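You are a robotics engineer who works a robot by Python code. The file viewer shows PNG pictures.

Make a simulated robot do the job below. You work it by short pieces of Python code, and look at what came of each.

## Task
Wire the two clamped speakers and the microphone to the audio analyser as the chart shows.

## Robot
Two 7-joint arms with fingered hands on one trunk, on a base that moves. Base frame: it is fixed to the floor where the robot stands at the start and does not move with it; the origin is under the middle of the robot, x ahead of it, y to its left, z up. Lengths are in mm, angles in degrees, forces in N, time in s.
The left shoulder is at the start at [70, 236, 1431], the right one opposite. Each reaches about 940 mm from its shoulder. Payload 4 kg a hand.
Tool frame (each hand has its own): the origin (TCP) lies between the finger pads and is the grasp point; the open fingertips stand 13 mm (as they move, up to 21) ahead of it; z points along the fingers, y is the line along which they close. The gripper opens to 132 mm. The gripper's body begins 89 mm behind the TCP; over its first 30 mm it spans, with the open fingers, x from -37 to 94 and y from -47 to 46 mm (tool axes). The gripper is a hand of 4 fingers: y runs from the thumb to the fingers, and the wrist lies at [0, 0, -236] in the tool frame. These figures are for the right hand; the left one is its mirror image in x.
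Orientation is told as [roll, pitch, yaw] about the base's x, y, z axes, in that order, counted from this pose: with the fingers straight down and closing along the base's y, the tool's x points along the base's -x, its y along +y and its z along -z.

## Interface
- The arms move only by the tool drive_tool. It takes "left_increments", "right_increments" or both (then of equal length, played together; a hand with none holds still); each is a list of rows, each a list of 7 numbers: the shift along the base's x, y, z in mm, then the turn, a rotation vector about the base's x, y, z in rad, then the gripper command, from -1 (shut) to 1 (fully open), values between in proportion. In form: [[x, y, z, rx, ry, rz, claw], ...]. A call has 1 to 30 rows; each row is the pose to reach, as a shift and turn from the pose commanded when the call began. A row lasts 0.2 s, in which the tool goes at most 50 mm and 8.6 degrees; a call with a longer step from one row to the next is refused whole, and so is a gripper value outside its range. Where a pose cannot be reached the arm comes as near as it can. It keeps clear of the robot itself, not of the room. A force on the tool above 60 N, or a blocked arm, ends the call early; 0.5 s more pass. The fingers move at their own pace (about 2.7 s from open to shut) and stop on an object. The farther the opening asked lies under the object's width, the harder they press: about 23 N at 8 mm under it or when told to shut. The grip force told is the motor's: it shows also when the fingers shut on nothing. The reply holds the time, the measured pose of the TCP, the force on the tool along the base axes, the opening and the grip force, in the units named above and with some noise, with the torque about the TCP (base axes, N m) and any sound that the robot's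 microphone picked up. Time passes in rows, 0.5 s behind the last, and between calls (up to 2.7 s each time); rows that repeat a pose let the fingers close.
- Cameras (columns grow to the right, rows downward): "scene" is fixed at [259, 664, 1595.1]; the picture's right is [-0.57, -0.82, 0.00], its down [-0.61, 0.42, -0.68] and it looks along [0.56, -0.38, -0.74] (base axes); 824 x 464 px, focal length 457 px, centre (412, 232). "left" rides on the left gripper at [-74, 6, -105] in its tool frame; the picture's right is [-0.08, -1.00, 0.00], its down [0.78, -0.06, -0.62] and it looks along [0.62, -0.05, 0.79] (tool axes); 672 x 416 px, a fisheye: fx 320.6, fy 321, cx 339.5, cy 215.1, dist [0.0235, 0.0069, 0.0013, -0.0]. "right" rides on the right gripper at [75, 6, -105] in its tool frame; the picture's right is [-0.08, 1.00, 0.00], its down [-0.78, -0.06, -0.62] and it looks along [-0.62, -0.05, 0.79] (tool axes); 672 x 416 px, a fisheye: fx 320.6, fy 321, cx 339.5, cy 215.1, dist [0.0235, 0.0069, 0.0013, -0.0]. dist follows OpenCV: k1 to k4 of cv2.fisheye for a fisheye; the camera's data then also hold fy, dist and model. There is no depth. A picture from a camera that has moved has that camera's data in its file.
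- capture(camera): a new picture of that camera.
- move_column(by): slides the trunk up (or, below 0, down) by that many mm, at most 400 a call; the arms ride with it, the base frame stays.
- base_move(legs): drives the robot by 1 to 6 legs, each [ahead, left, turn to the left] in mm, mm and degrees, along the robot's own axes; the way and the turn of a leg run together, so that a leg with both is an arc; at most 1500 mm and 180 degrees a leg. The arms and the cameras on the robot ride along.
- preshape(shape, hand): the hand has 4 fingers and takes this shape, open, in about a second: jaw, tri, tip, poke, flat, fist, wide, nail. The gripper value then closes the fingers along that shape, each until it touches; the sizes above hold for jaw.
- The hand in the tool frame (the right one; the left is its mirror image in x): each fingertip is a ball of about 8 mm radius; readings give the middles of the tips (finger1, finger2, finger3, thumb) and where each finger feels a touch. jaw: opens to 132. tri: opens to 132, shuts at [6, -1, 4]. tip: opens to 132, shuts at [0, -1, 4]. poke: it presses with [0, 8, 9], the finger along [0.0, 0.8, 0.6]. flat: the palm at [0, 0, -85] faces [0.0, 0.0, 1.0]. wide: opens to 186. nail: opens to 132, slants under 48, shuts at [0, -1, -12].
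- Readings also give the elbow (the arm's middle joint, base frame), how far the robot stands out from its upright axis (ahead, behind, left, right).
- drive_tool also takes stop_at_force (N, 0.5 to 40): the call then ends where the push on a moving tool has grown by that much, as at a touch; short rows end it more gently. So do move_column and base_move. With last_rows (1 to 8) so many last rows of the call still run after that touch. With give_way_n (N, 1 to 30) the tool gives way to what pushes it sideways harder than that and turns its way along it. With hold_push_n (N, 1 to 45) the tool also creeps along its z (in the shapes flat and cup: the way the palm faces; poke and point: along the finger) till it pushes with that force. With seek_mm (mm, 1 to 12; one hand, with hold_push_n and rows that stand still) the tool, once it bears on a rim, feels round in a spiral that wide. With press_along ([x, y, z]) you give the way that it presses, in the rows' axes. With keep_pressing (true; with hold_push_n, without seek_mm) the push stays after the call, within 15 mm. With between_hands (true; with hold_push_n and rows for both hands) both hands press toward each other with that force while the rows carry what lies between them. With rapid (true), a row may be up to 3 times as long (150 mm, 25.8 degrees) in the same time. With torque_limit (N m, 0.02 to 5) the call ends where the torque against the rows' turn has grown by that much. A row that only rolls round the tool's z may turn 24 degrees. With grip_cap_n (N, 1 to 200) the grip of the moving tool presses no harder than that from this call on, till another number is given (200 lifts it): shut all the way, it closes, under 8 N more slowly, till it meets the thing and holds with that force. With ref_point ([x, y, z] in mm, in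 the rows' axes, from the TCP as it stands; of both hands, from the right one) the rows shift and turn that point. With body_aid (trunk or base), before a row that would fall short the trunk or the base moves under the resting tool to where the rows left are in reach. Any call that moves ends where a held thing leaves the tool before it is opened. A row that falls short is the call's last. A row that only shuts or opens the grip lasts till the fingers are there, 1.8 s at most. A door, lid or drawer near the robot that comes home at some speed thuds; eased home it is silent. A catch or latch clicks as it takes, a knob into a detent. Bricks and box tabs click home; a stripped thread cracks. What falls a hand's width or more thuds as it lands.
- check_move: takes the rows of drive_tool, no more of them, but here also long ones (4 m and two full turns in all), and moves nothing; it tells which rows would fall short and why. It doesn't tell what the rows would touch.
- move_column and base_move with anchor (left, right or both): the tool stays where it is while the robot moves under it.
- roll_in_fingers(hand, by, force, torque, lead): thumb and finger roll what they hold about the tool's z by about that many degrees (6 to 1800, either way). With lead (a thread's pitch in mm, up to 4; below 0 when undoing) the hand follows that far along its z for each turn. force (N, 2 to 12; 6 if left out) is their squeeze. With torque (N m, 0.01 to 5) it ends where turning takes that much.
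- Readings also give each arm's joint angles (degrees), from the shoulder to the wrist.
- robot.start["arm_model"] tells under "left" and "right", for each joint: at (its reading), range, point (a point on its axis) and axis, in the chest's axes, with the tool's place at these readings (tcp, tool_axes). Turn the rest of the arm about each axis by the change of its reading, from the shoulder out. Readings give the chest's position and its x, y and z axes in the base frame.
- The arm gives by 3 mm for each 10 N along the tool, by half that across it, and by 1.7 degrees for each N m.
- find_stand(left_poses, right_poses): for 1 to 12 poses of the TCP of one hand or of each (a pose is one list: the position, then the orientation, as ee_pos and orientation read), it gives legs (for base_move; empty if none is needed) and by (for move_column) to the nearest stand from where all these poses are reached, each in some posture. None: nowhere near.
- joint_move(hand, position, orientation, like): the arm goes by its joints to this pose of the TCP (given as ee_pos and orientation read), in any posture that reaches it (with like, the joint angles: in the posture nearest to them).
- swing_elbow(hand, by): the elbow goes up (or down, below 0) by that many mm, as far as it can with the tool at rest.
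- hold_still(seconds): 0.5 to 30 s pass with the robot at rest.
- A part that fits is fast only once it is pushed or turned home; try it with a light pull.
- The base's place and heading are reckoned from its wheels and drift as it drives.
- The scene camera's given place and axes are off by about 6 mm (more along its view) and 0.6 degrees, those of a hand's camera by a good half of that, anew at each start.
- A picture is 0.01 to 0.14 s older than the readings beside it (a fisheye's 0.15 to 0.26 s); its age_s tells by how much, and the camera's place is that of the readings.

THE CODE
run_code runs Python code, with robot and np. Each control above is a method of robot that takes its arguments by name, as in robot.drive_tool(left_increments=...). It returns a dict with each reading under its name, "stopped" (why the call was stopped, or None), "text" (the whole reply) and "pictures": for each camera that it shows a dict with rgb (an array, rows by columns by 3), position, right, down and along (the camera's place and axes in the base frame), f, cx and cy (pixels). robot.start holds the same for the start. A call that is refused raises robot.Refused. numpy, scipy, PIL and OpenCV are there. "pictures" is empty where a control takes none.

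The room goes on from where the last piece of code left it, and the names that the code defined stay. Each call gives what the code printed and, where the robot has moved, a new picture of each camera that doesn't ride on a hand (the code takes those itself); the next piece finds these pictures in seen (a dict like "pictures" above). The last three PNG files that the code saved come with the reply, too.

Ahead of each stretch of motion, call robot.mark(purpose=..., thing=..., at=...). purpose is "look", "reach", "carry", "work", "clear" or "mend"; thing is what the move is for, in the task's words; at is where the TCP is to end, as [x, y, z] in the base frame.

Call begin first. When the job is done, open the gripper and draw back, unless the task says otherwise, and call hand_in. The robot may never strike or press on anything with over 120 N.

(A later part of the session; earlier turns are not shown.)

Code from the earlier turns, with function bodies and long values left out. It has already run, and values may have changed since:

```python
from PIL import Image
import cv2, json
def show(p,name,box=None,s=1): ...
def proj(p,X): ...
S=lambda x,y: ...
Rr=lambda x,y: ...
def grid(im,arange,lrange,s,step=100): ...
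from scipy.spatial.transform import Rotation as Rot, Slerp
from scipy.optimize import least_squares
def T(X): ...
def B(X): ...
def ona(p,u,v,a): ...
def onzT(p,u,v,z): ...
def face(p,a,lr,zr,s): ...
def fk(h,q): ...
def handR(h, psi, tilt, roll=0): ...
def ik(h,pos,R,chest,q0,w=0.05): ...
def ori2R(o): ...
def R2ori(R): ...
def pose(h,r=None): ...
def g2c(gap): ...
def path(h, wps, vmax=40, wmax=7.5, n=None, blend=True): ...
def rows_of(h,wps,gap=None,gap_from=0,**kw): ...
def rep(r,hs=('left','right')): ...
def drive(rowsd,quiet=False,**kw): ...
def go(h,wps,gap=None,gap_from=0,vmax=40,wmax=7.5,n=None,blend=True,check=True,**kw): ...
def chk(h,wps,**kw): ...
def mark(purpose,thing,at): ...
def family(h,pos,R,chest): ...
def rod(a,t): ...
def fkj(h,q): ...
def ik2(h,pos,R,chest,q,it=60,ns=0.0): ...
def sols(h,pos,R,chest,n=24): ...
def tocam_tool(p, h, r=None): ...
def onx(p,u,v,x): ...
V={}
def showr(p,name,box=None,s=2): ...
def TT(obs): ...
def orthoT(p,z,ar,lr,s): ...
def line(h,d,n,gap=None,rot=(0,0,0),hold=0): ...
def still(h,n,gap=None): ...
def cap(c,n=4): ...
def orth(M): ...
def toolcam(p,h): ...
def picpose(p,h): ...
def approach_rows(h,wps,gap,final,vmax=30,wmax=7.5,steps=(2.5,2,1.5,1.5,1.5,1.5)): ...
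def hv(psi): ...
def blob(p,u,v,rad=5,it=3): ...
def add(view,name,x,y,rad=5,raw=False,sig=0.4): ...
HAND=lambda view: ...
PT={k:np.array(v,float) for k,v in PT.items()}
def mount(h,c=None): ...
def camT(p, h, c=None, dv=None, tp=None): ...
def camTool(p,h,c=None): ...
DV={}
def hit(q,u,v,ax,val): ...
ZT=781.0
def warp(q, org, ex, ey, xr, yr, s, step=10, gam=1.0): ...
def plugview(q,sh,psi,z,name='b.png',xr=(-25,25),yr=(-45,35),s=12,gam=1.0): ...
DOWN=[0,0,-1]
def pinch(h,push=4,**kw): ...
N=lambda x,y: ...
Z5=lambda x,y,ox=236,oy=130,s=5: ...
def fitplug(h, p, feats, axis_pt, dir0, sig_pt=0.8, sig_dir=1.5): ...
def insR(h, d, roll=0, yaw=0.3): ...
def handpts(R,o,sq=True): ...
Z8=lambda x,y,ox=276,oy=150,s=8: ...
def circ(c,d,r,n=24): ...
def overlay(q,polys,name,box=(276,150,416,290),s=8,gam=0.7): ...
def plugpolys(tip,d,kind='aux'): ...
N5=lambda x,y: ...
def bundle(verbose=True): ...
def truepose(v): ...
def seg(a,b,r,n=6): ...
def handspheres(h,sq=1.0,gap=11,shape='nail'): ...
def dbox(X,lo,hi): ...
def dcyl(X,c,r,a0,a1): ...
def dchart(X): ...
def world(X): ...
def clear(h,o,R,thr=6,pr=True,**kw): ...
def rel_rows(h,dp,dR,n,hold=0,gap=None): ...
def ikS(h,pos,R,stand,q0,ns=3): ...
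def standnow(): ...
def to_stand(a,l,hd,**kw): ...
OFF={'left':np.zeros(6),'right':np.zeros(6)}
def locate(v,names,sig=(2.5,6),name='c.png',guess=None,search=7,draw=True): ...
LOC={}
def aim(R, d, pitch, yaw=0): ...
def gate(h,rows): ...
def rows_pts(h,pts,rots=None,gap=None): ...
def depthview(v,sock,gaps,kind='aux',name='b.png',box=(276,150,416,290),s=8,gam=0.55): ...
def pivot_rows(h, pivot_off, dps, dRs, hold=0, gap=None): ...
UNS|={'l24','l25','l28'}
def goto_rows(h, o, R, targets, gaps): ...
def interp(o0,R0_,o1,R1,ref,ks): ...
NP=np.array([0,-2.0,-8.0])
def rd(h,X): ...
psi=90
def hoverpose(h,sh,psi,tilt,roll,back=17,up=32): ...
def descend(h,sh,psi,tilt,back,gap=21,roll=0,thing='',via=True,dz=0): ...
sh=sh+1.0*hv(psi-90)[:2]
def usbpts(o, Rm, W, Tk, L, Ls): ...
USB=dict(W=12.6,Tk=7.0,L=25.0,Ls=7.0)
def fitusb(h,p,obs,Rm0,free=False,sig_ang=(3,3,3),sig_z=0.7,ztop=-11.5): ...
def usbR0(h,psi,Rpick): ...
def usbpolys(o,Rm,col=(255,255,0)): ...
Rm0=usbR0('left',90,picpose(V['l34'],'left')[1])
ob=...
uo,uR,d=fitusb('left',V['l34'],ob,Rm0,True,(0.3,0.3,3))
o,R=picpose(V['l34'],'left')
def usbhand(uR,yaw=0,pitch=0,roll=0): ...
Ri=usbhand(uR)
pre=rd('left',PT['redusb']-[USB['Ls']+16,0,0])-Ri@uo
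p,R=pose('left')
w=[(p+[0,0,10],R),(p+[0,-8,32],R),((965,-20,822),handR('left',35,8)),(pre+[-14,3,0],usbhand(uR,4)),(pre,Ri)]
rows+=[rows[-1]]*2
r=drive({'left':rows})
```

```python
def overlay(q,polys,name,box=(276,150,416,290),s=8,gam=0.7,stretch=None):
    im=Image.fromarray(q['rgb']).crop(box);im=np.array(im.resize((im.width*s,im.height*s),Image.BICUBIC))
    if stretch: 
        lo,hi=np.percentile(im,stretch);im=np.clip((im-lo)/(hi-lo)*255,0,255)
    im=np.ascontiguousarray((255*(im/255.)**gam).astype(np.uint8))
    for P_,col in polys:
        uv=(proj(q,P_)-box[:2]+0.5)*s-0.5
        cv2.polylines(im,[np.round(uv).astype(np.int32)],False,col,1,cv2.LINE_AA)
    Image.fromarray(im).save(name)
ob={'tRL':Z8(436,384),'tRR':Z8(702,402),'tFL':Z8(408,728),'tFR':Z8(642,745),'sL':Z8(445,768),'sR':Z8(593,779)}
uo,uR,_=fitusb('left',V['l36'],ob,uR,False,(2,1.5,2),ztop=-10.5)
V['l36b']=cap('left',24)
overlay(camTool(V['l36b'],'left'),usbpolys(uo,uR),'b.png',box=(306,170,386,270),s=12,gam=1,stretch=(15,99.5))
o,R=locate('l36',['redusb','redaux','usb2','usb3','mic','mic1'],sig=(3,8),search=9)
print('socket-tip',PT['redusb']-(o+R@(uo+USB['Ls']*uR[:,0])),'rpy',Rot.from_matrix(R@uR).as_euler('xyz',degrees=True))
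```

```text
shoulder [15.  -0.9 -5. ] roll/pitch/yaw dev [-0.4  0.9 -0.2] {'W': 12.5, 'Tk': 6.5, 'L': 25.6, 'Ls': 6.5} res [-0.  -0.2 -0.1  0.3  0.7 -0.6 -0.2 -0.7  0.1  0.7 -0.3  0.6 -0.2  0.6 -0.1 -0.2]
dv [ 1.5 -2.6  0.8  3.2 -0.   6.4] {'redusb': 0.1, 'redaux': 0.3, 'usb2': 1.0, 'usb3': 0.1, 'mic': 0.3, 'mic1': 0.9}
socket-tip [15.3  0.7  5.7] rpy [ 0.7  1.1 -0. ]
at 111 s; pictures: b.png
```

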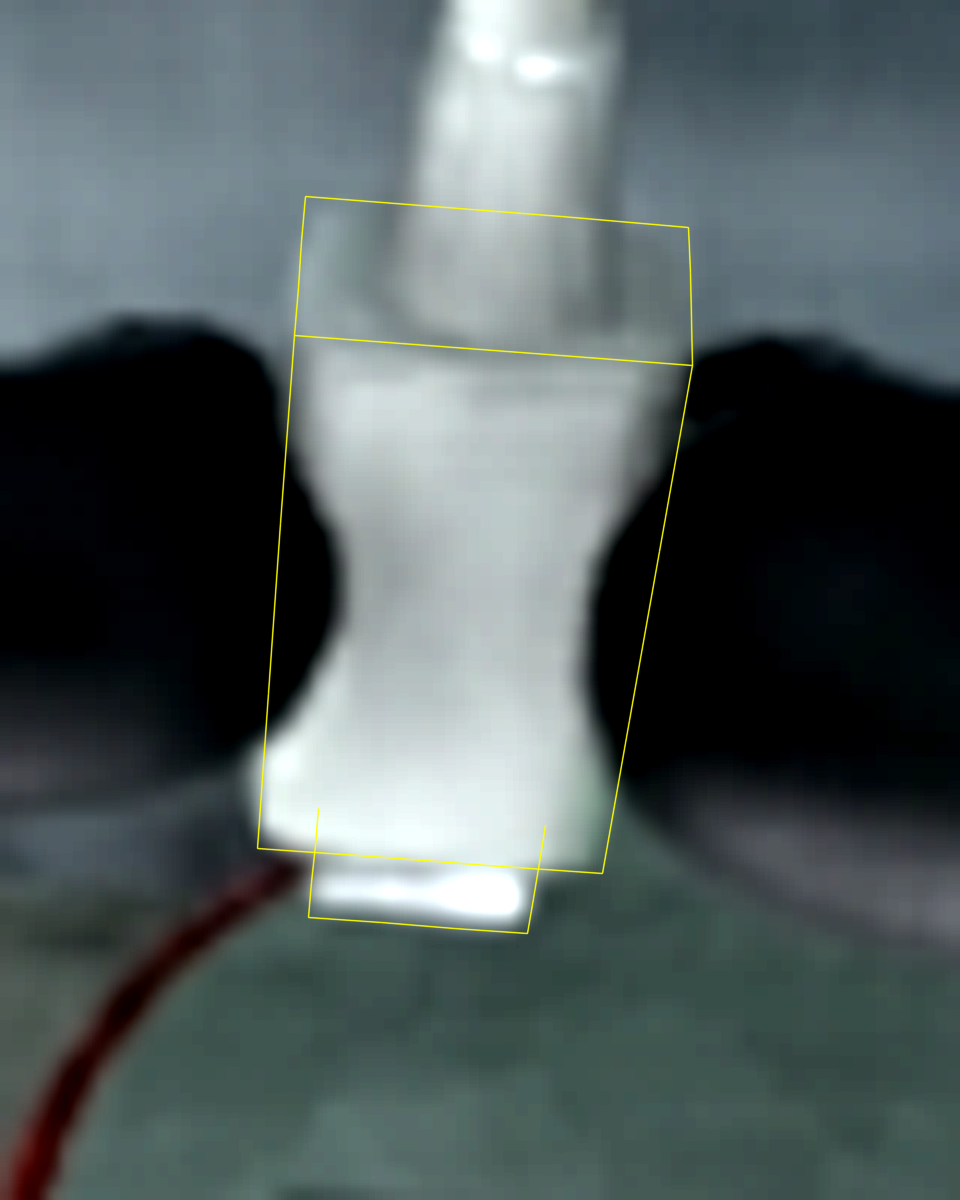

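```python
def addloc(v):
    for n,uv in LOC[v]: add(v,n,*uv,0,True)
    UNS.add(v)
addloc('l36');add('l33','mic',110,256,0,sig=0.6);UNS.add('l33');bundle()
o,R=truepose('l36');utip=uo+USB['Ls']*uR[:,0]
print(DV['l36'],'socket-tip',PT['redusb']-(o+R@utip),'rpy',Rot.from_matrix(R@uR).as_euler('xyz',degrees=True))
Rx=usbhand(uR);ox=PT['redusb']-[3.5,0,0]-Rx@utip
rows=rel_rows('left',ox-o,Rx@R.T,4,hold=2);gate('left',rows)
mark('work','white plug into RED USB',rd('left',ox+[10,0,0]))
r=drive({'left':rows})
V['l37']=cap('left',16)
OFF['left']=DV['l36'].copy()
o,R=locate('l37',['redaux','usb2','usb3','mic','mic1'],sig=(2,5))
print('socket-tip',PT['redusb']-(o+R@utip),'rpy',Rot.from_matrix(R@uR).as_euler('xyz',degrees=True))
def slot(n): return PT[n]+np.array([(0,-4.5,1.6),(0,4.5,1.6),(0,4.5,-1.6),(0,-4.5,-1.6),(0,-4.5,1.6)])
overlay(camT(V['l37'],'left',dv=DV['l37']),usbpolys(o+R@uo,R@uR)+[(slot('redusb'),(255,0,0))],'b.png',box=(306,180,406,280),s=11,gam=1,stretch=(15,99.5))
```

```text
cost 33.980011246710866 {'left': array([-4.3,  1.5, -5.7,  2.5, -2.7,  1.2]), 'right': array([-0.7, -0.5,  1.8, -3.7,  2.6, -0.4])}
anaBL [1044.5 -172.3  781.3] [1.0, 1.2, 0.5, 0.4, 0.1]
anaBR [1044.5 -466.9  781.8] [0.6, 0.8, 0.5]
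anaTLb [1216.  -173.3  896.8] [0.8, 0.7, 0.3]
blueaux [1042.9 -555.7  823.4] [0.1, 0.2, 0.0, 0.0]
blueusb [1042.9 -581.5  823.4] [0.0, 0.1, 0.0, 0.3, 0.0, 0.0, 0.0, 0.1]
bolt [1182.3 -159.9  780.5] [0.1, 0.5, 0.3]
clampTL [1094.3  -28.   809.5] [0.4, 0.3, 0.2, 0.3]
foot [1001.7 -578.9  783.8] [0.7, 0.1, 0.7, 0.5]
mic [1044.6   50.5  817.7] [0.2, 0.3, 0.1, 0.1, 0.1, 0.0]
mic1 [1044.5 -296.9  824.6] [0.1, 0.0, 0.0, 0.0, 0.0, 0.1]
mic2 [1044.5 -341.1  824.6] [0.1, 0.1, 0.1, 0.0]
out1 [1044.4 -389.3  824.6] [0.1, 0.1, 0.0, 0.1]
out2 [1044.4 -419.5  824.6] [0.0, 0.0, 0.1, 0.0, 0.1, 0.1]
out3 [1044.3 -449.6  824.6] [0.2, 0.1, 0.0, 0.1, 0.0, 0.1, 0.0]
redaux [1044.   -56.7  823. ] [0.4, 0.2, 0.3, 0.1, 0.0, 0.1, 0.0, 0.2, 0.1]
redusb [1044.   -82.6  823. ] [0.3, 0.2, 0.1, 0.2, 0.4, 0.3, 0.0, 0.1, 0.1]
usb1 [1044.4 -188.6  824.7] [0.1, 0.0, 0.0, 0.1, 0.0]
usb2 [1044.4 -218.8  824.7] [0.1, 0.0, 0.0, 0.0, 0.0, 0.2]
usb3 [1044.4 -248.9  824.7] [0.0, 0.0, 0.1, 0.0, 0.0, 0.0]
[ 1.4 -1.7  0.9 -0.1 -0.1  0.5] socket-tip [14.9  0.4  6.1] rpy [ 0.5  1.1 -0.3]
left t 111.9 pos [1018.4  -81.4  816.5] F [-3.7  0.5  0.1] M [  1.  -1. -37.] gap 7.4 grip 10.8 q [  82.   51. -120.   99.  -49.  -16.   54.] elb [ 855.  131. 1293.]
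  | left_touch: [-, [-0.2, 5.3, -10.5], [27.4, 85.5, 9.6], [0.3, -7.7, -11.4]]
  | left joints allow a turn about the tool's z of: [230.0, -120.0]
dv [-0.  -1.  -1.1 -0.1 -0.   4.1] {'redaux': 0.2, 'usb2': 0.2, 'usb3': 0.0, 'mic': 0.1, 'mic1': 0.1}
socket-tip [ 6.5 -1.2 -0. ] rpy [ 0.1  0.2 -0.4]
at 112 s; pictures: scene, b.png
```

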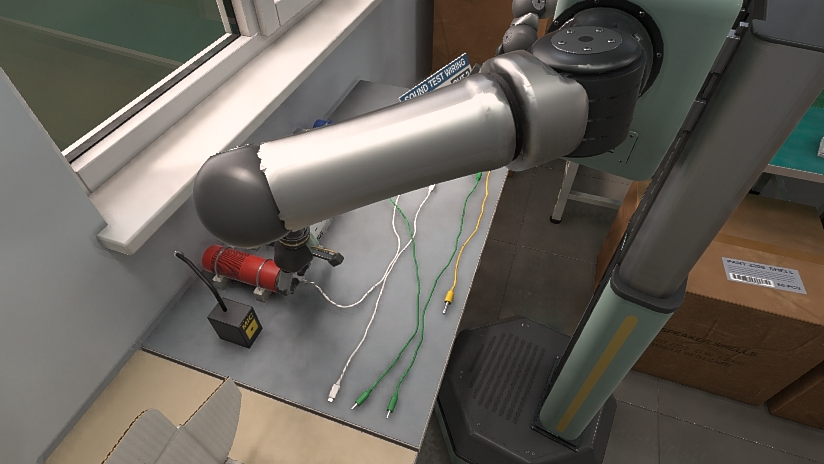

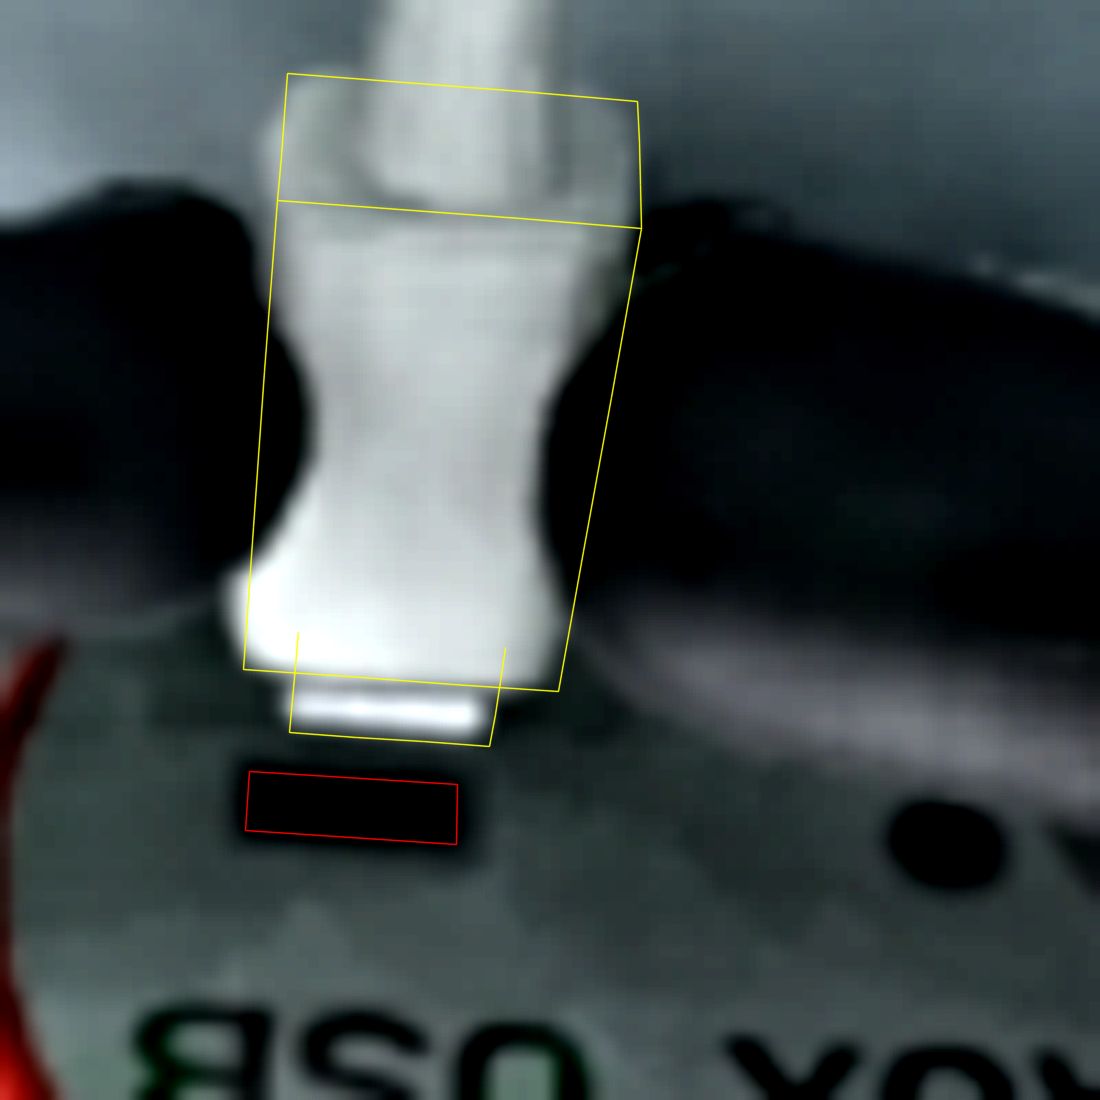

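```python
pts=[(-3,1.5,0),(-3,5,0),(-1,5.5,0),(1.2,5.5,0),(1.4,3,0),(1.4,0.5,0),(1.4,-0.3,0),(1.4,-0.3,0),(1.4,-0.3,0)]
mark('mend','white plug into RED USB',pose('left')[0]+[4,0,0])
r=drive({'left':rows_pts('left',pts)});print(r['left_fingertips'])
V['l38']=cap('left',16)
o,R=locate('l38',['redaux','usb2','usb3','mic','mic1'],sig=(2,5))
print('socket-tip',PT['redusb']-(o+R@utip),'rpy',Rot.from_matrix(R@uR).as_euler('xyz',degrees=True))
overlay(camT(V['l38'],'left',dv=DV['l38']),usbpolys(o+R@uo,R@uR)+[(slot('redusb'),(255,0,0))],'b.png',box=(306,180,406,280),s=11,gam=0.8,stretch=(3,99.5))
```

```text
left t 113.8 pos [1022.2  -81.6  816.5] F [-0.2  1.3  0.2] M [-1. -2.  2.] gap 7.4 grip 10.3 q [  82.   50. -119.   98.  -49.  -16.   54.] elb [ 853.  125. 1291.]
  | left_touch: [-, [0.0, 4.9, -9.6], [22.9, 85.3, 5.8], [0.1, -8.2, -12.2]]
  | left joints allow a turn about the tool's z of: [230.0, -120.0]
[[-23.2, 79.9, 4.1], [0.0, 11.1, -10.8], [22.4, 77.7, 4.5], [0.2, -14.5, -12.9]]
dv [ 0.7 -0.4 -0.3 -1.5 -0.5 -2.7] {'redaux': 3.6, 'usb2': 0.1, 'usb3': 0.1, 'mic': 0.4, 'mic1': 0.1}
socket-tip [ 2.  -1.1 -0.3] rpy [-0.1  0.  -0.1]
at 114 s; pictures: scene, b.png
```

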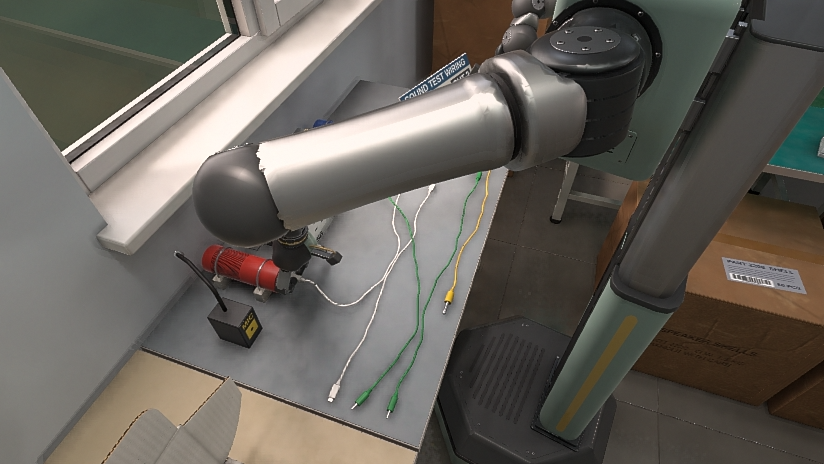

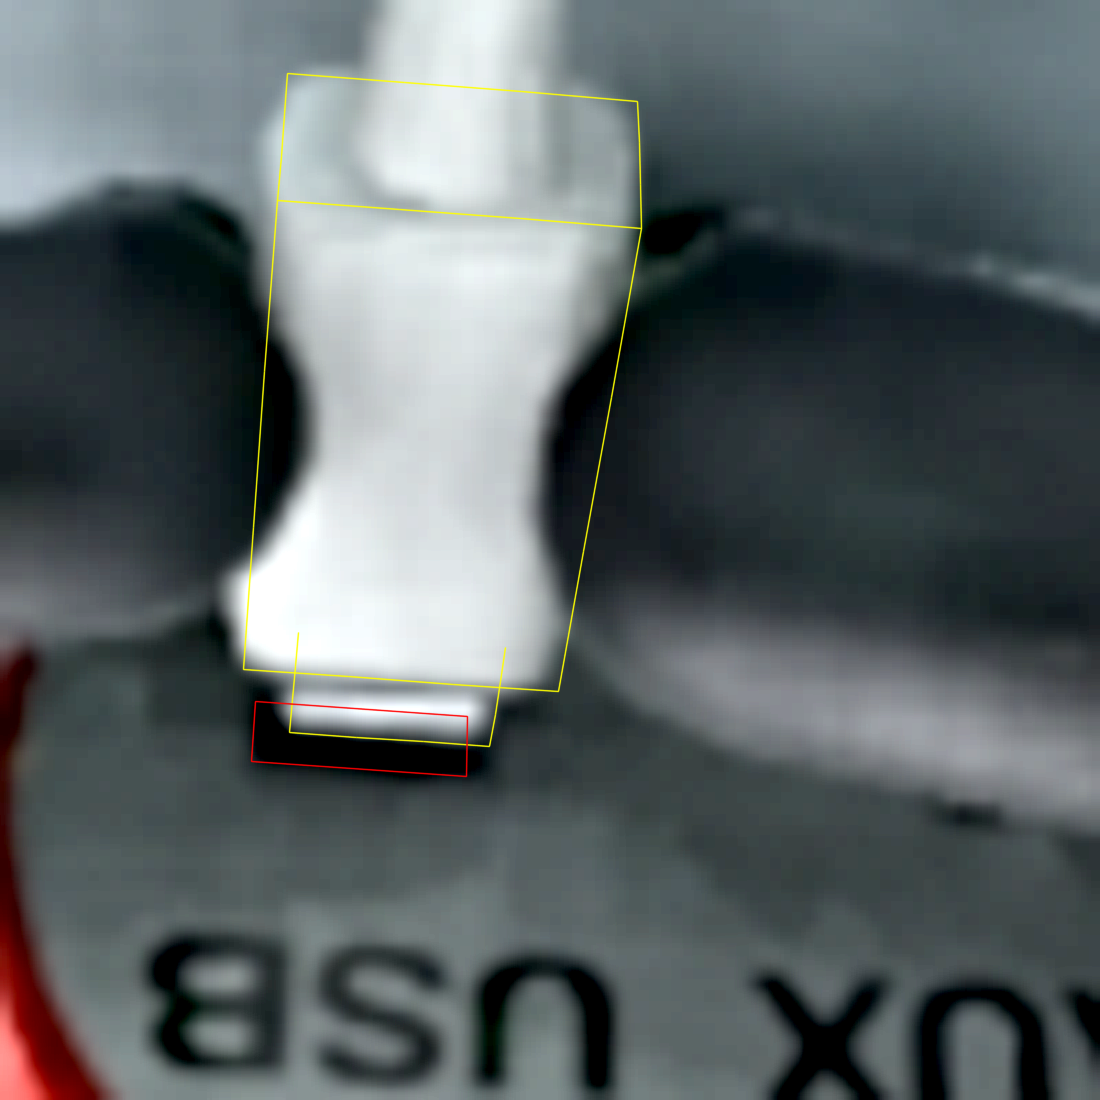

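```python
def status(v,h,sock,names,tipv,sig=(2,5)):
    V[v]=cap(h,12);o,R=locate(v,names,sig=sig);print('socket-tip',PT[sock]-(o+R@tipv));return o,R
mark('work','white plug into RED USB',pose('left')[0]+[9,0,0])
pts=[(0.3,-1.2,-0.2),(0.8,-1.2,-0.2)]+[(s,-1.2,-0.2) for s in (1.8,2.8,3.8,5,6.2,7.4,8.6)]
p0=pose('left')[0]
r=drive({'left':rows_pts('left',pts)},stop_at_force=6);print('moved',pose('left')[0]-p0)
o,R=status('l39','left','redusb',['usb2','usb3','mic','mic1'],utip)
overlay(camT(V['l39'],'left',dv=DV['l39']),usbpolys(o+R@uo,R@uR)+[(slot('redusb'),(255,0,0))],'b.png',box=(306,180,406,280),s=11,gam=0.8,stretch=(3,99.5))
```

```text
STOPPED stopped in row 9 (left hand): the force on the tool changed by as much as was asked; the commanded pose now lies on the row's line, as far along as the tool got
left t 116.3 pos [1026.   -85.5  818.2] F [-1.4  1.   0.5] M [2. 2. 3.] gap 7.9 grip 10.8 q [  82.   50. -119.   97.  -49.  -16.   54.] elb [ 857.  125. 1293.]
  | left_touch: [-, [1.2, 4.4, -10.1], [23.2, 82.7, 6.0], [0.6, -8.3, -10.8]]
  | left joints allow a turn about the tool's z of: [230.0, -130.0]
  | stopped in row 9 (left hand): the force on the tool changed by as much as was asked; the commanded pose now lies on the row's line, as far along as the tool got
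moved [ 3.8 -3.9  1.7]
Traceback (most recent call last):
  File "code61", line 8, in <module>
    o,R=status('l39','left','redusb',['usb2','usb3','mic','mic1'],utip)
        ~~~~~~^^^^^^^^^^^^^^^^^^^^^^^^^^^^^^^^^^^^^^^^^^^^^^^^^^^^^^^^^
  File "code61", line 3, in status
    V[v]=cap(h,12);o,R=locate(v,names,sig=sig);print('socket-tip',PT[sock]-(o+R@tipv));return o,R
                       ~~~~~~^^^^^^^^^^^^^^^^^
  File "code42", line 12, in locate
    x0,y0=np.round(uv).astype(int);s=search if not obs else 4;w=dog[y0-s:y0+s+1,x0-s:x0+s+1];j=np.unravel_index(w.argmin(),w.shape);uv=np.array([x0-s+j[1],y0-s+j[0]],float)
                                                                                                                ~~~~~~~~^^
ValueError: attempt to get argmin of an empty sequence
at 116 s; pictures: scene
```

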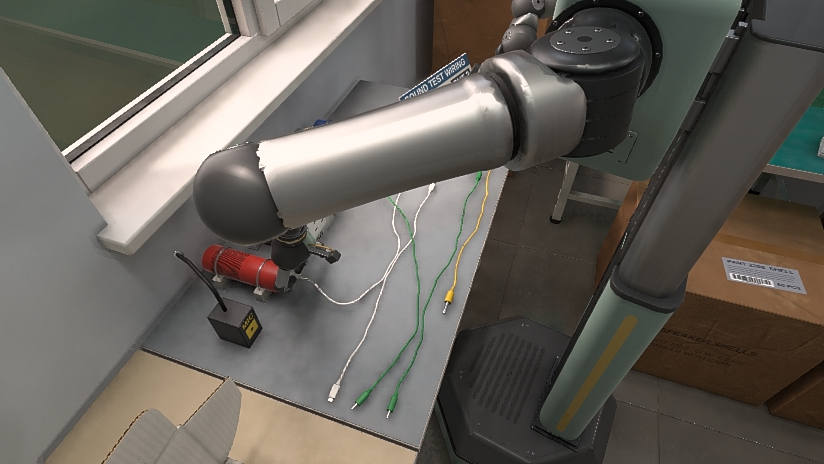

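```python
_loc=locate
def locate(v,names,**kw):
    q=camT(V[v],HAND(v),dv=OFF[HAND(v)]);ok=[]
    for n in names:
        u,w=proj(q,PT[n])
        if 16<u<656 and 16<w<400: ok.append(n)
    return _loc(v,ok,**kw)
o,R=locate('l39',['usb2','usb3','mic','mic1'],sig=(2,5),search=9);print('socket-tip',PT['redusb']-(o+R@utip),'rpy',Rot.from_matrix(R@uR).as_euler('xyz',degrees=True))
overlay(camT(V['l39'],'left',dv=DV['l39']),usbpolys(o+R@uo,R@uR)+[(slot('redusb'),(255,0,0))],'b.png',box=(306,180,406,280),s=11,gam=0.8,stretch=(3,99.5))
show(V['l39'],'a.png',None,2)
```

```text
dv [ 15.8 -23.3   2.1 104.    0.1   4.6] {'usb2': 1.1, 'usb3': 2.2, 'mic': 0.0}
socket-tip [-17.   24.8  -3.5] rpy [5.9 0.1 0.2]
at 116 s; pictures: b.png, a.png
```

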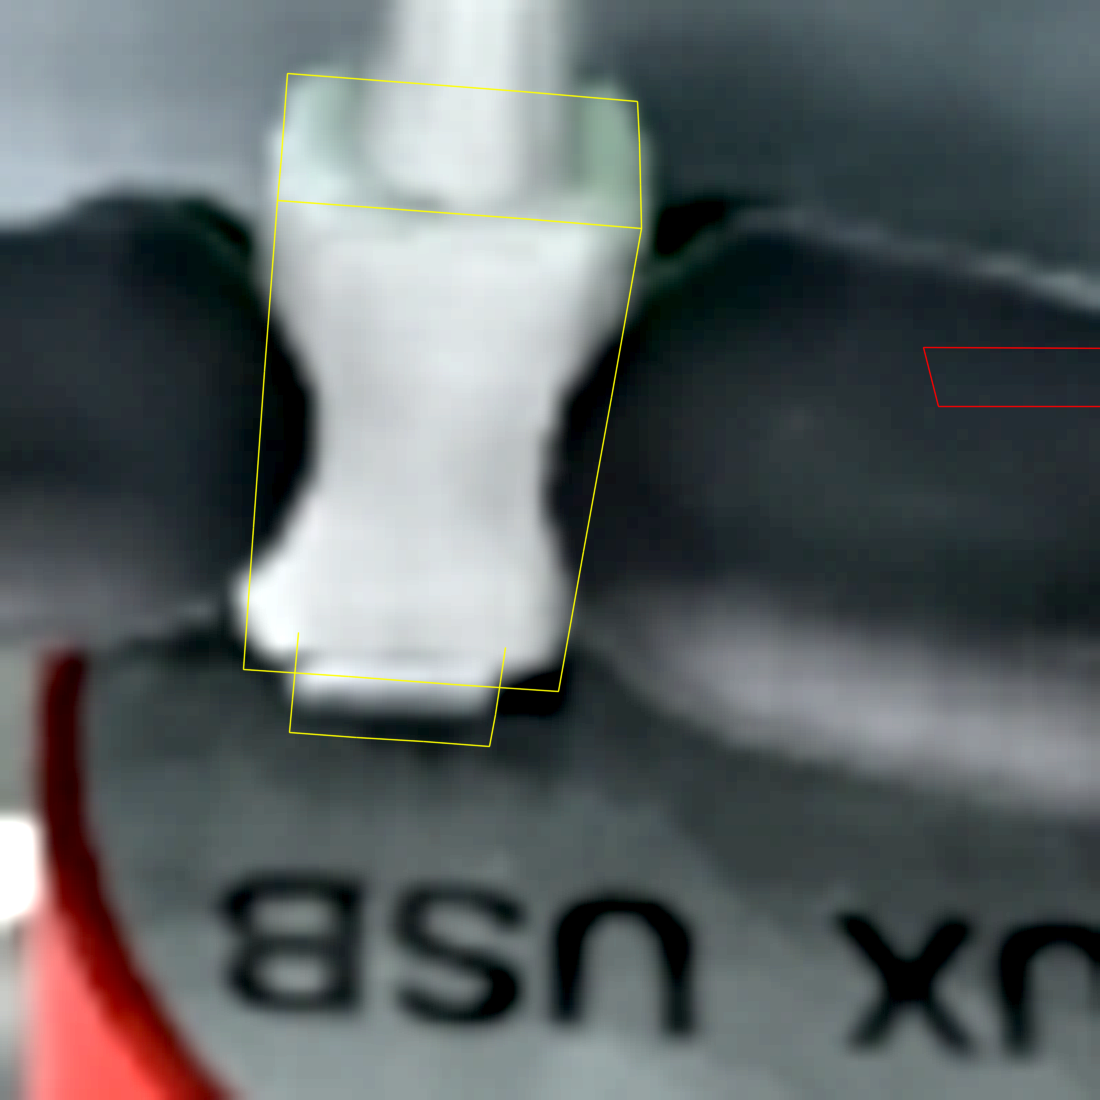

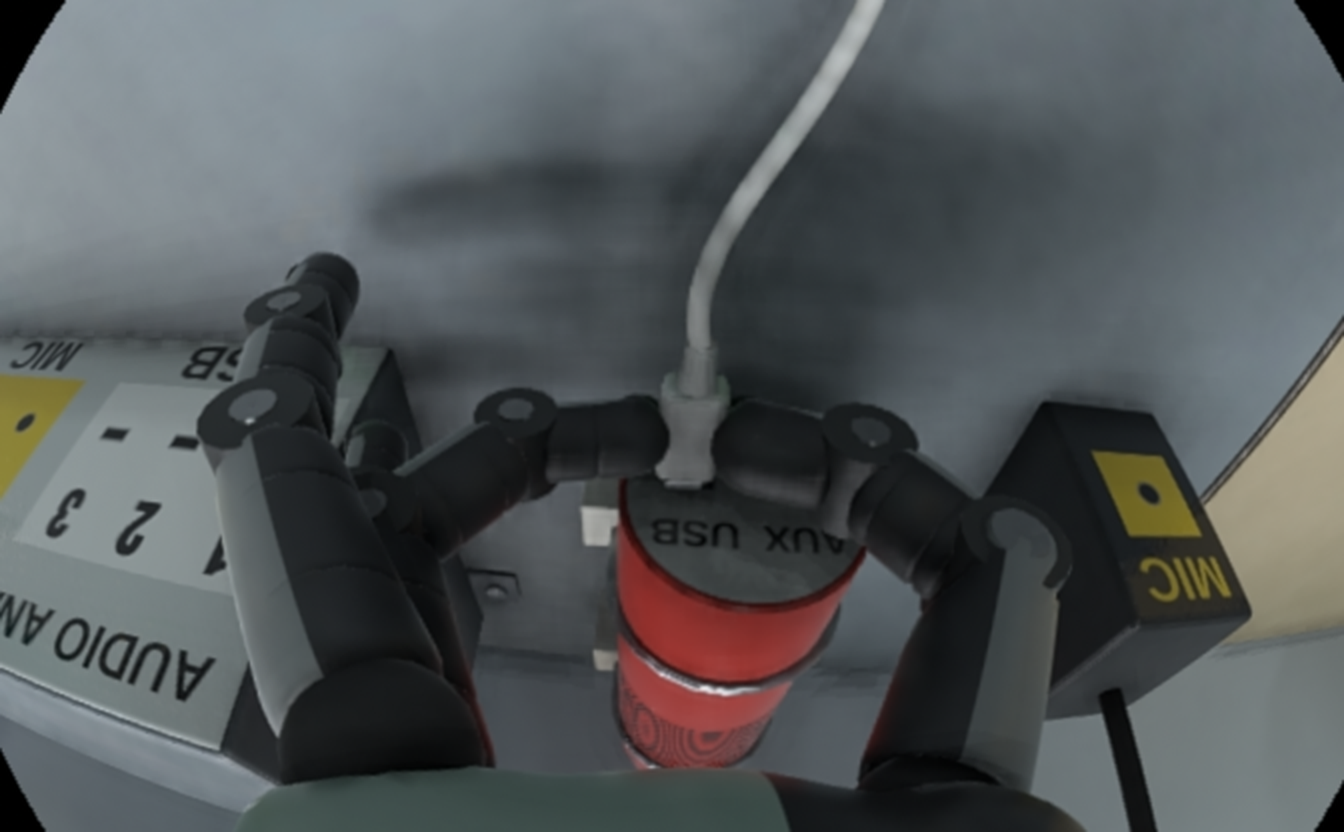

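```python
def locate(v,names,**kw):
    q=camT(V[v],HAND(v),dv=OFF[HAND(v)]);ok=[]
    for n in names:
        u,w=proj(q,PT[n])
        if 11<u<660 and 11<w<404: ok.append(n)
    return _loc(v,ok,**kw)
o,R=locate('l39',['mic','usb3','mic1'],sig=(2,5),search=7,guess={'mic1':Rr(26,422)});print('socket-tip',PT['redusb']-(o+R@utip),'rpy',Rot.from_matrix(R@uR).as_euler('xyz',degrees=True))
mark('mend','white plug into RED USB',pose('left')[0])
r=drive({'left':rows_pts('left',[(-2,0.3,0),(-2,1.7,0),(-2,1.7,0),(-2,1.7,0),(-2,1.7,0)])})
V['l40']=cap('left',12)
o,R=locate('l40',['mic','usb3','mic1'],sig=(2,5));print('socket-tip',PT['redusb']-(o+R@utip),'rpy',Rot.from_matrix(R@uR).as_euler('xyz',degrees=True))
overlay(camT(V['l40'],'left',dv=DV['l40']),usbpolys(o+R@uo,R@uR)+[(slot('redusb'),(255,0,0))],'b.png',box=(306,180,406,280),s=11,gam=0.8,stretch=(3,99.5))
```

```text
dv [ 0.5 -1.1 -0.2  1.4 -0.1 -0.3] {'mic': 0.0, 'usb3': 0.1, 'mic1': 0.0}
socket-tip [-1.7  2.  -1.1] rpy [-0.   0.1 -0.1]
left t 117.4 pos [1025.2  -83.3  816.9] F [-0.8 -0.4 -0.7] M [ 1.  1. -1.] gap 7.7 grip 11.4 q [  82.   50. -119.   98.  -49.  -16.   54.] elb [ 855.  127. 1293.]
  | left_touch: [-, [0.1, 5.2, -9.2], -, [0.4, -7.7, -10.5]]
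  | left joints allow a turn about the tool's z of: [230.0, -130.0]
dv [ 0.6 -1.6 -2.   0.7  0.  -2.2] {'mic': 0.0, 'usb3': 0.1, 'mic1': 0.1}
socket-tip [-0.5  0.5 -0.7] rpy [ 0.   0.1 -0. ]
at 117 s; pictures: scene, b.png
```

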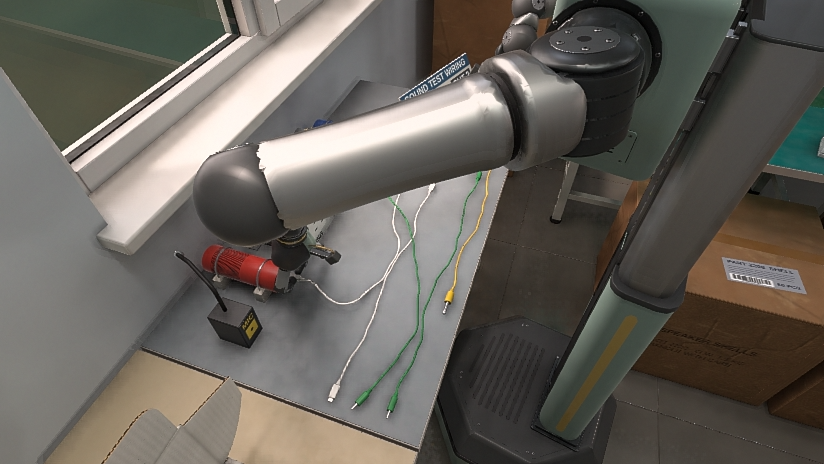

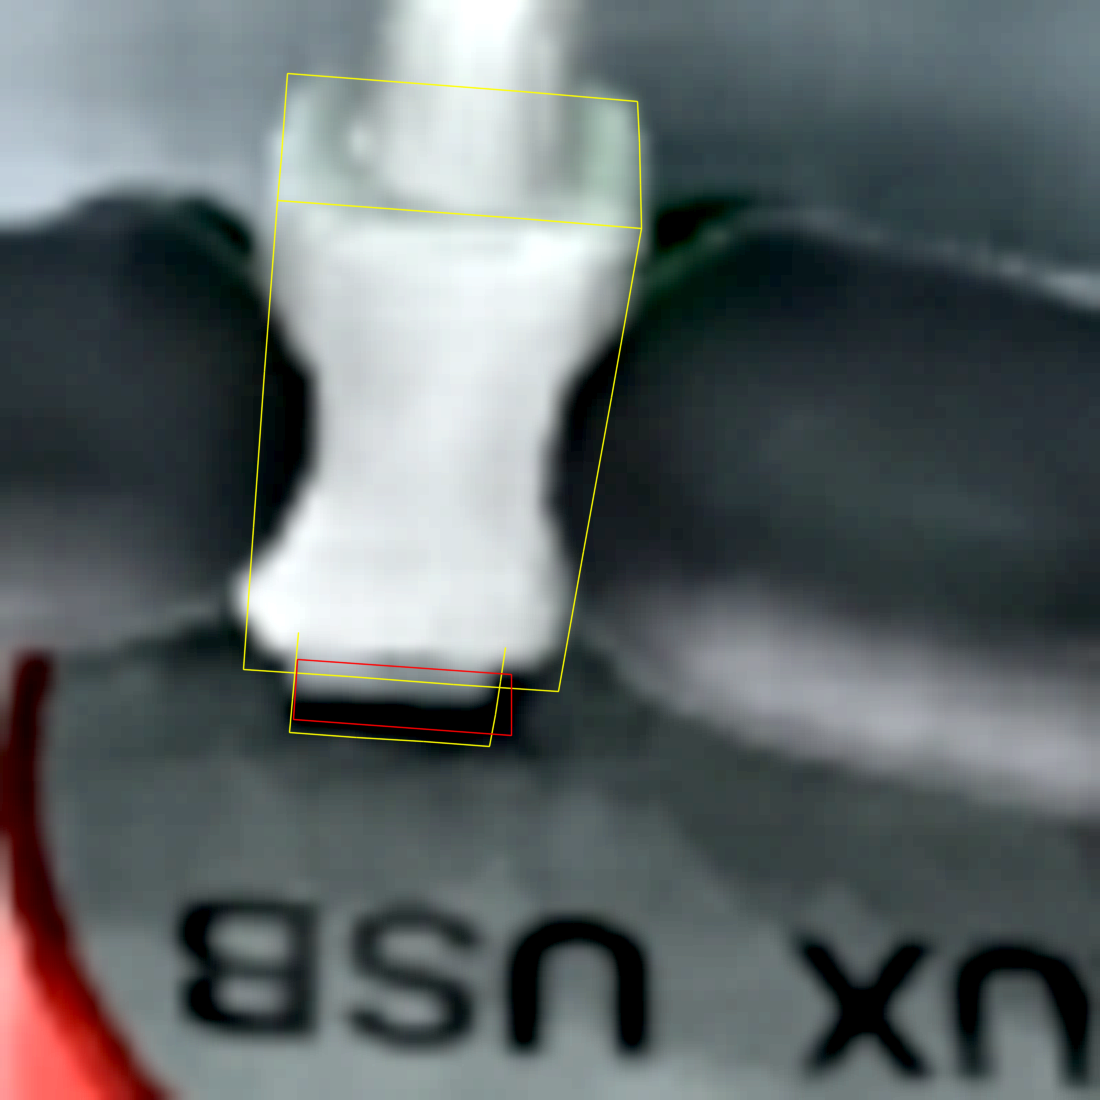

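```python
Z11=lambda x,y:Z8(x,y,306,180,11)
ob={'tRL':Z11(278,207),'tRR':Z11(646,236),'tFL':Z11(246,648),'tFR':Z11(561,669),'sL':Z11(292,696),'sR':Z11(492,706)}
uo2,uR2,_=fitusb('left',V['l40'],ob,uR,False,(3,8,3),ztop=-10.3,sig_z=0.5)
ut2=uo2+USB['Ls']*uR2[:,0]
print('socket-tip',PT['redusb']-(o+R@ut2),'rpy',Rot.from_matrix(R@uR2).as_euler('xyz',degrees=True))
V['l40b']=cap('left',24)
overlay(camT(V['l40b'],'left',dv=DV['l40']),usbpolys(o+R@uo2,R@uR2)+[(slot('redusb'),(255,0,0))],'b.png',box=(306,180,406,280),s=11,gam=1.0,stretch=(0.5,99.9))
overlay(camT(V['l40b'],'left',dv=DV['l40']),[],'c.png',box=(321,225,366,255),s=24,gam=0.6,stretch=(0.1,99.9))
```

```text
shoulder [14.6 -1.  -3.8] roll/pitch/yaw dev [-0.3  3.7 -0. ] {'W': 12.5, 'Tk': 6.5, 'L': 25.6, 'Ls': 6.5} res [ 0.2  0.3 -0.2 -0.1  0.1 -0.6 -0.2 -0.6  0.1  0.2 -0.   0.7 -0.1  0.5 -0.  -0.2]
socket-tip [-0.2  0.4  1. ] rpy [-0.3  3.8 -0.1]
at 117 s; pictures: b.png, c.png
```

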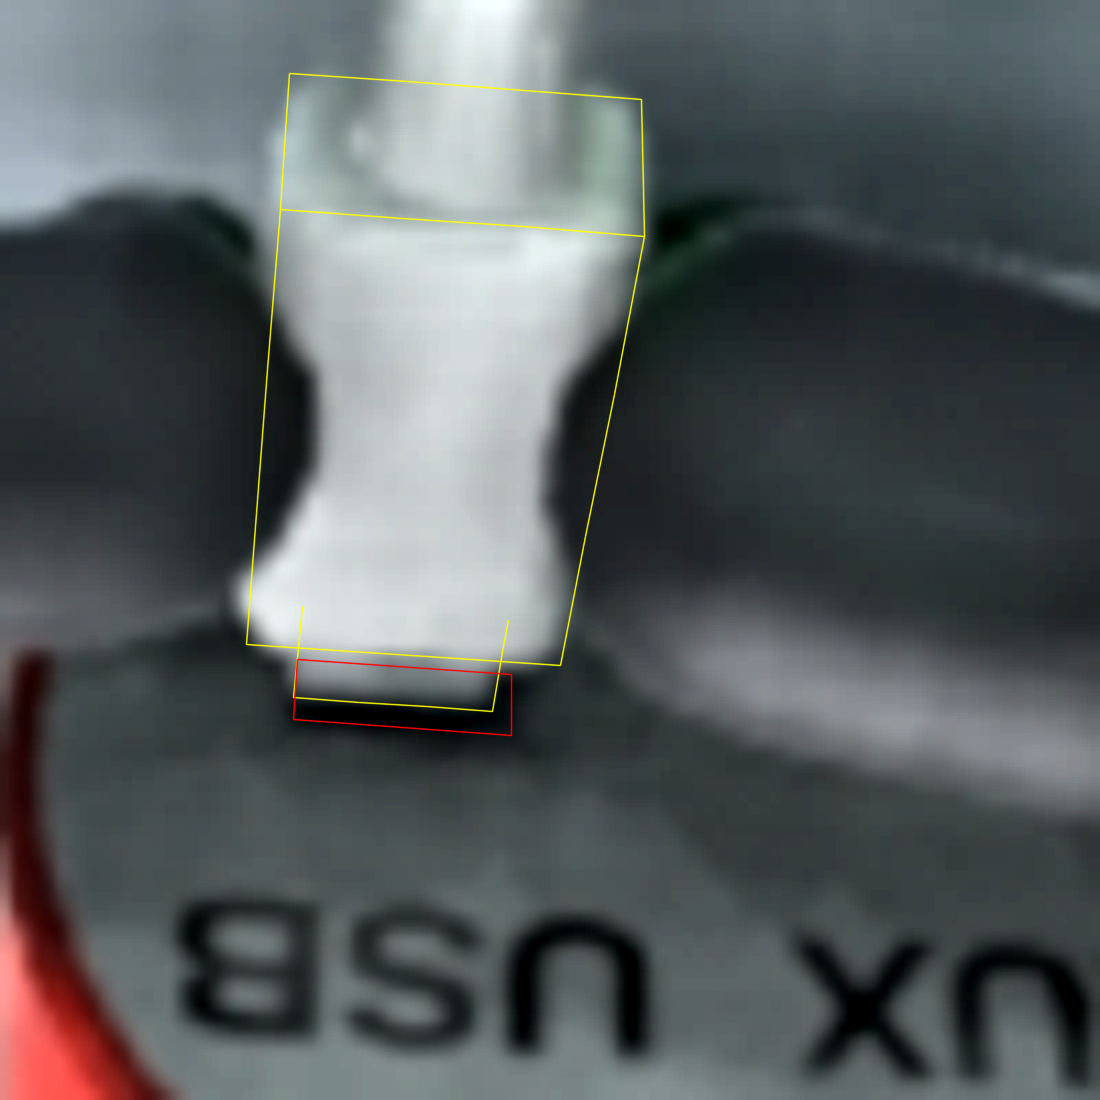

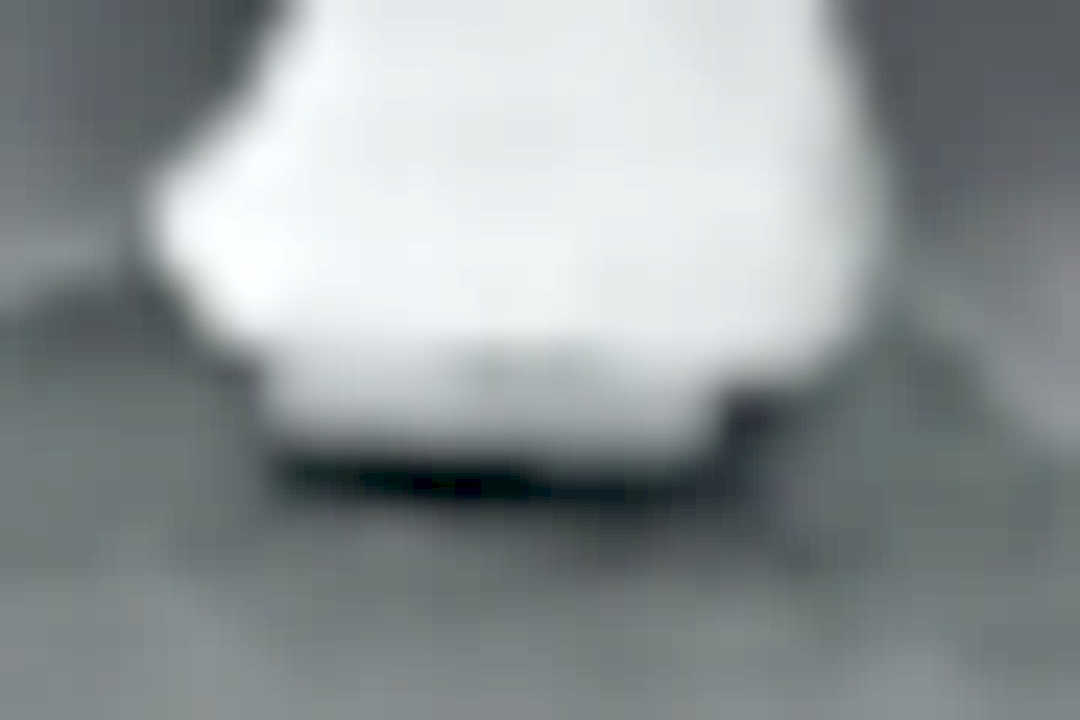

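```python
uo,uR,utip=uo2,uR2,ut2
rv=Rot.from_matrix(usbhand(uR)@R.T).as_rotvec();piv=R@utip
e=np.array([0,0.55,0.9])
dps=[(-0.8,0.3,0.4),(-0.8,*e[1:]),(-0.8,*e[1:])]+[(s,*e[1:]) for s in (0,0.8,1.6,2.6,3.6,4.8,6)]
rows=pivot_rows('left',piv,dps,[rv*0.5]+[rv]*(len(dps)-1))
mark('work','white plug into RED USB',pose('left')[0]+[7,0,0])
r=drive({'left':rows},stop_at_force=6)
def usbstat(v,h,sock,names,box=(306,180,406,280)):
    V[v]=cap(h,16);o,R=locate(v,names,sig=(2,5));print('socket-tip',PT[sock]-(o+R@utip),'rpy',Rot.from_matrix(R@uR).as_euler('xyz',degrees=True))
    overlay(camT(V[v],h,dv=DV[v]),usbpolys(o+R@uo,R@uR)+[(slot(sock),(255,0,0))],'b.png',box=box,s=11,gam=0.9,stretch=(0.5,99.9));return o,R
o,R=usbstat('l41','left','redusb',['mic','usb3','mic1'])
```

```text
left t 119.7 pos [1028.1  -81.7  817.6] F [-5.4 -0.5  0.1] M [ 2. -3. -2.] gap 7.5 grip 10.5 q [  81.   51. -119.  100.  -47.  -21.   54.] elb [ 852.  132. 1289.]
  | left_touch: [-, [1.0, 4.9, -9.3], -, [-0.5, -8.5, -11.4]]
  | left joints allow a turn about the tool's z of: [230.0, -130.0]
dv [ 0.1 -1.5 -1.1  0.3 -0.   0.4] {'mic': 0.0, 'usb3': 0.0}
socket-tip [-2.7 -0.5  0.2] rpy [ 0.3 -0.1 -0.1]
at 120 s; pictures: scene, b.png
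```

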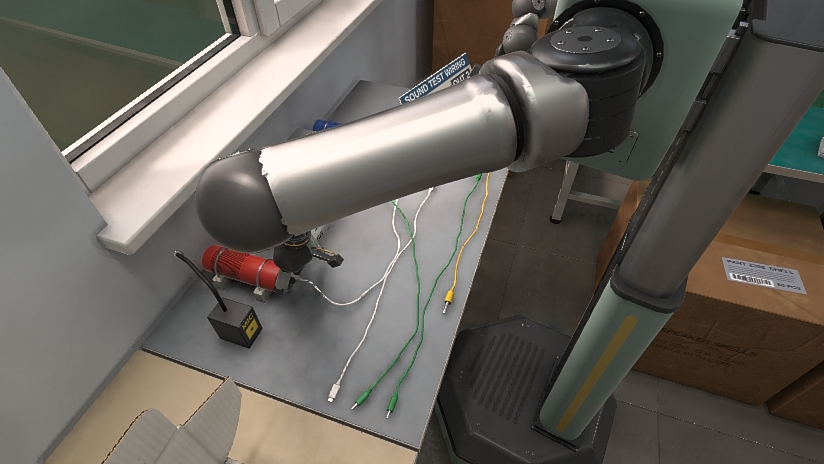

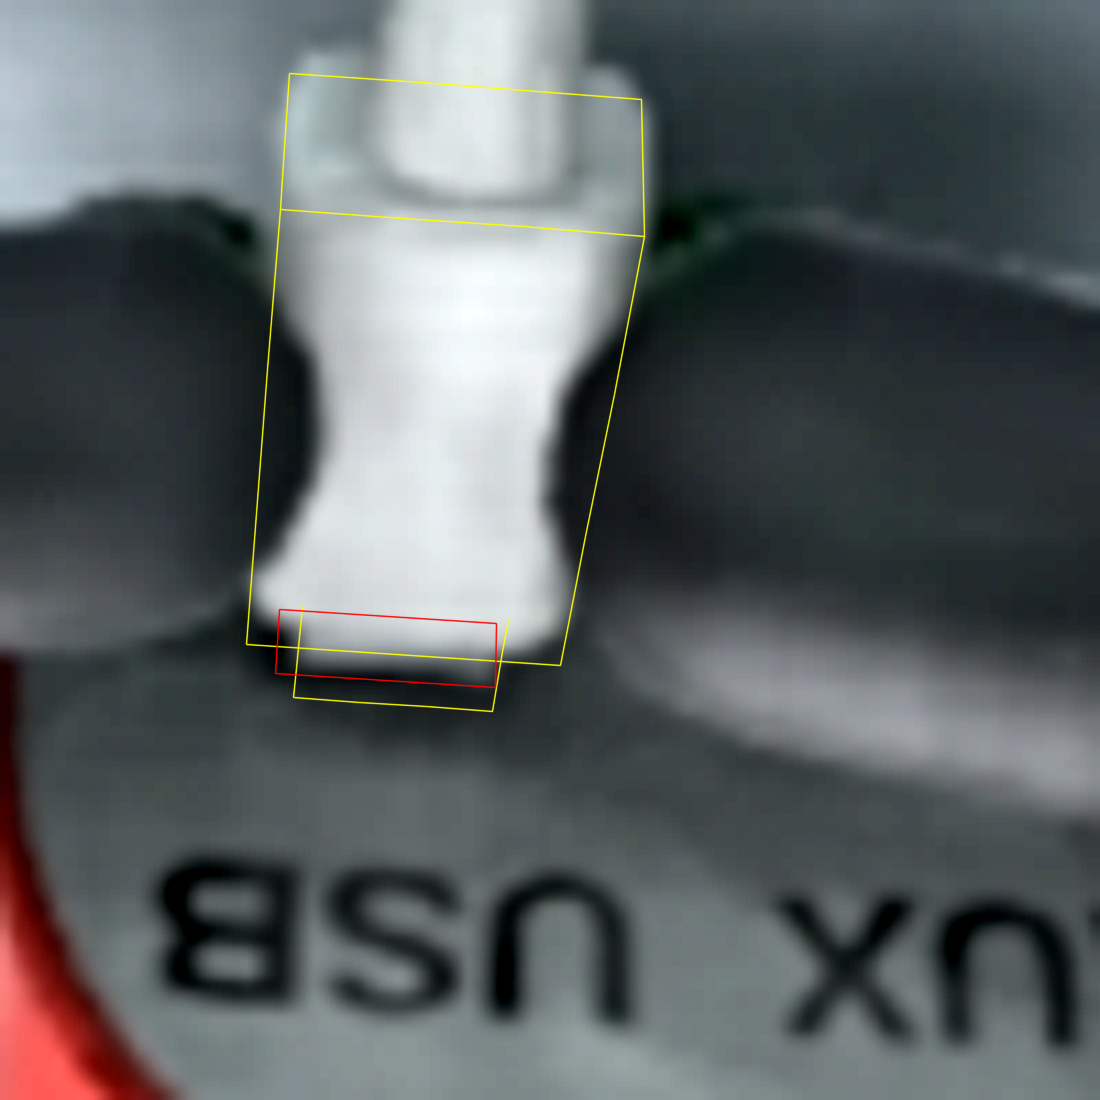

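```python
r=drive({'left':rows_pts('left',[(-1.2,-0.6,0)]*5,gap=0)});print(r['left_fingertips'])
o,R=usbstat('l42','left','redusb',['mic','usb3'])
import shutil;shutil.copy('b.png','a.png')
```

```text
left t 120.8 pos [1028.2  -81.9  817.7] F [-4.9  0.5  1.3] M [-2. -6.  0.] gap 6.7 grip 23.2 q [  81.   51. -119.  100.  -47.  -21.   54.] elb [ 851.  132. 1291.]
  | left_touch: [-, [-0.9, 5.8, -6.1], -, [-1.2, -8.1, -7.7]]
  | left joints allow a turn about the tool's z of: [230.0, -130.0]
[[-22.7, 78.2, 4.5], [-0.1, 10.4, -11.2], [23.6, 76.8, 3.6], [0.5, -13.5, -13.5]]
dv [ 0.4 -1.5 -1.   0.6 -0.   0.3] {'mic': 0.0, 'usb3': 0.0}
socket-tip [-3.1 -0.4  0.1] rpy [ 0.3 -0.1 -0. ]
at 121 s; pictures: scene, b.png, a.png
```

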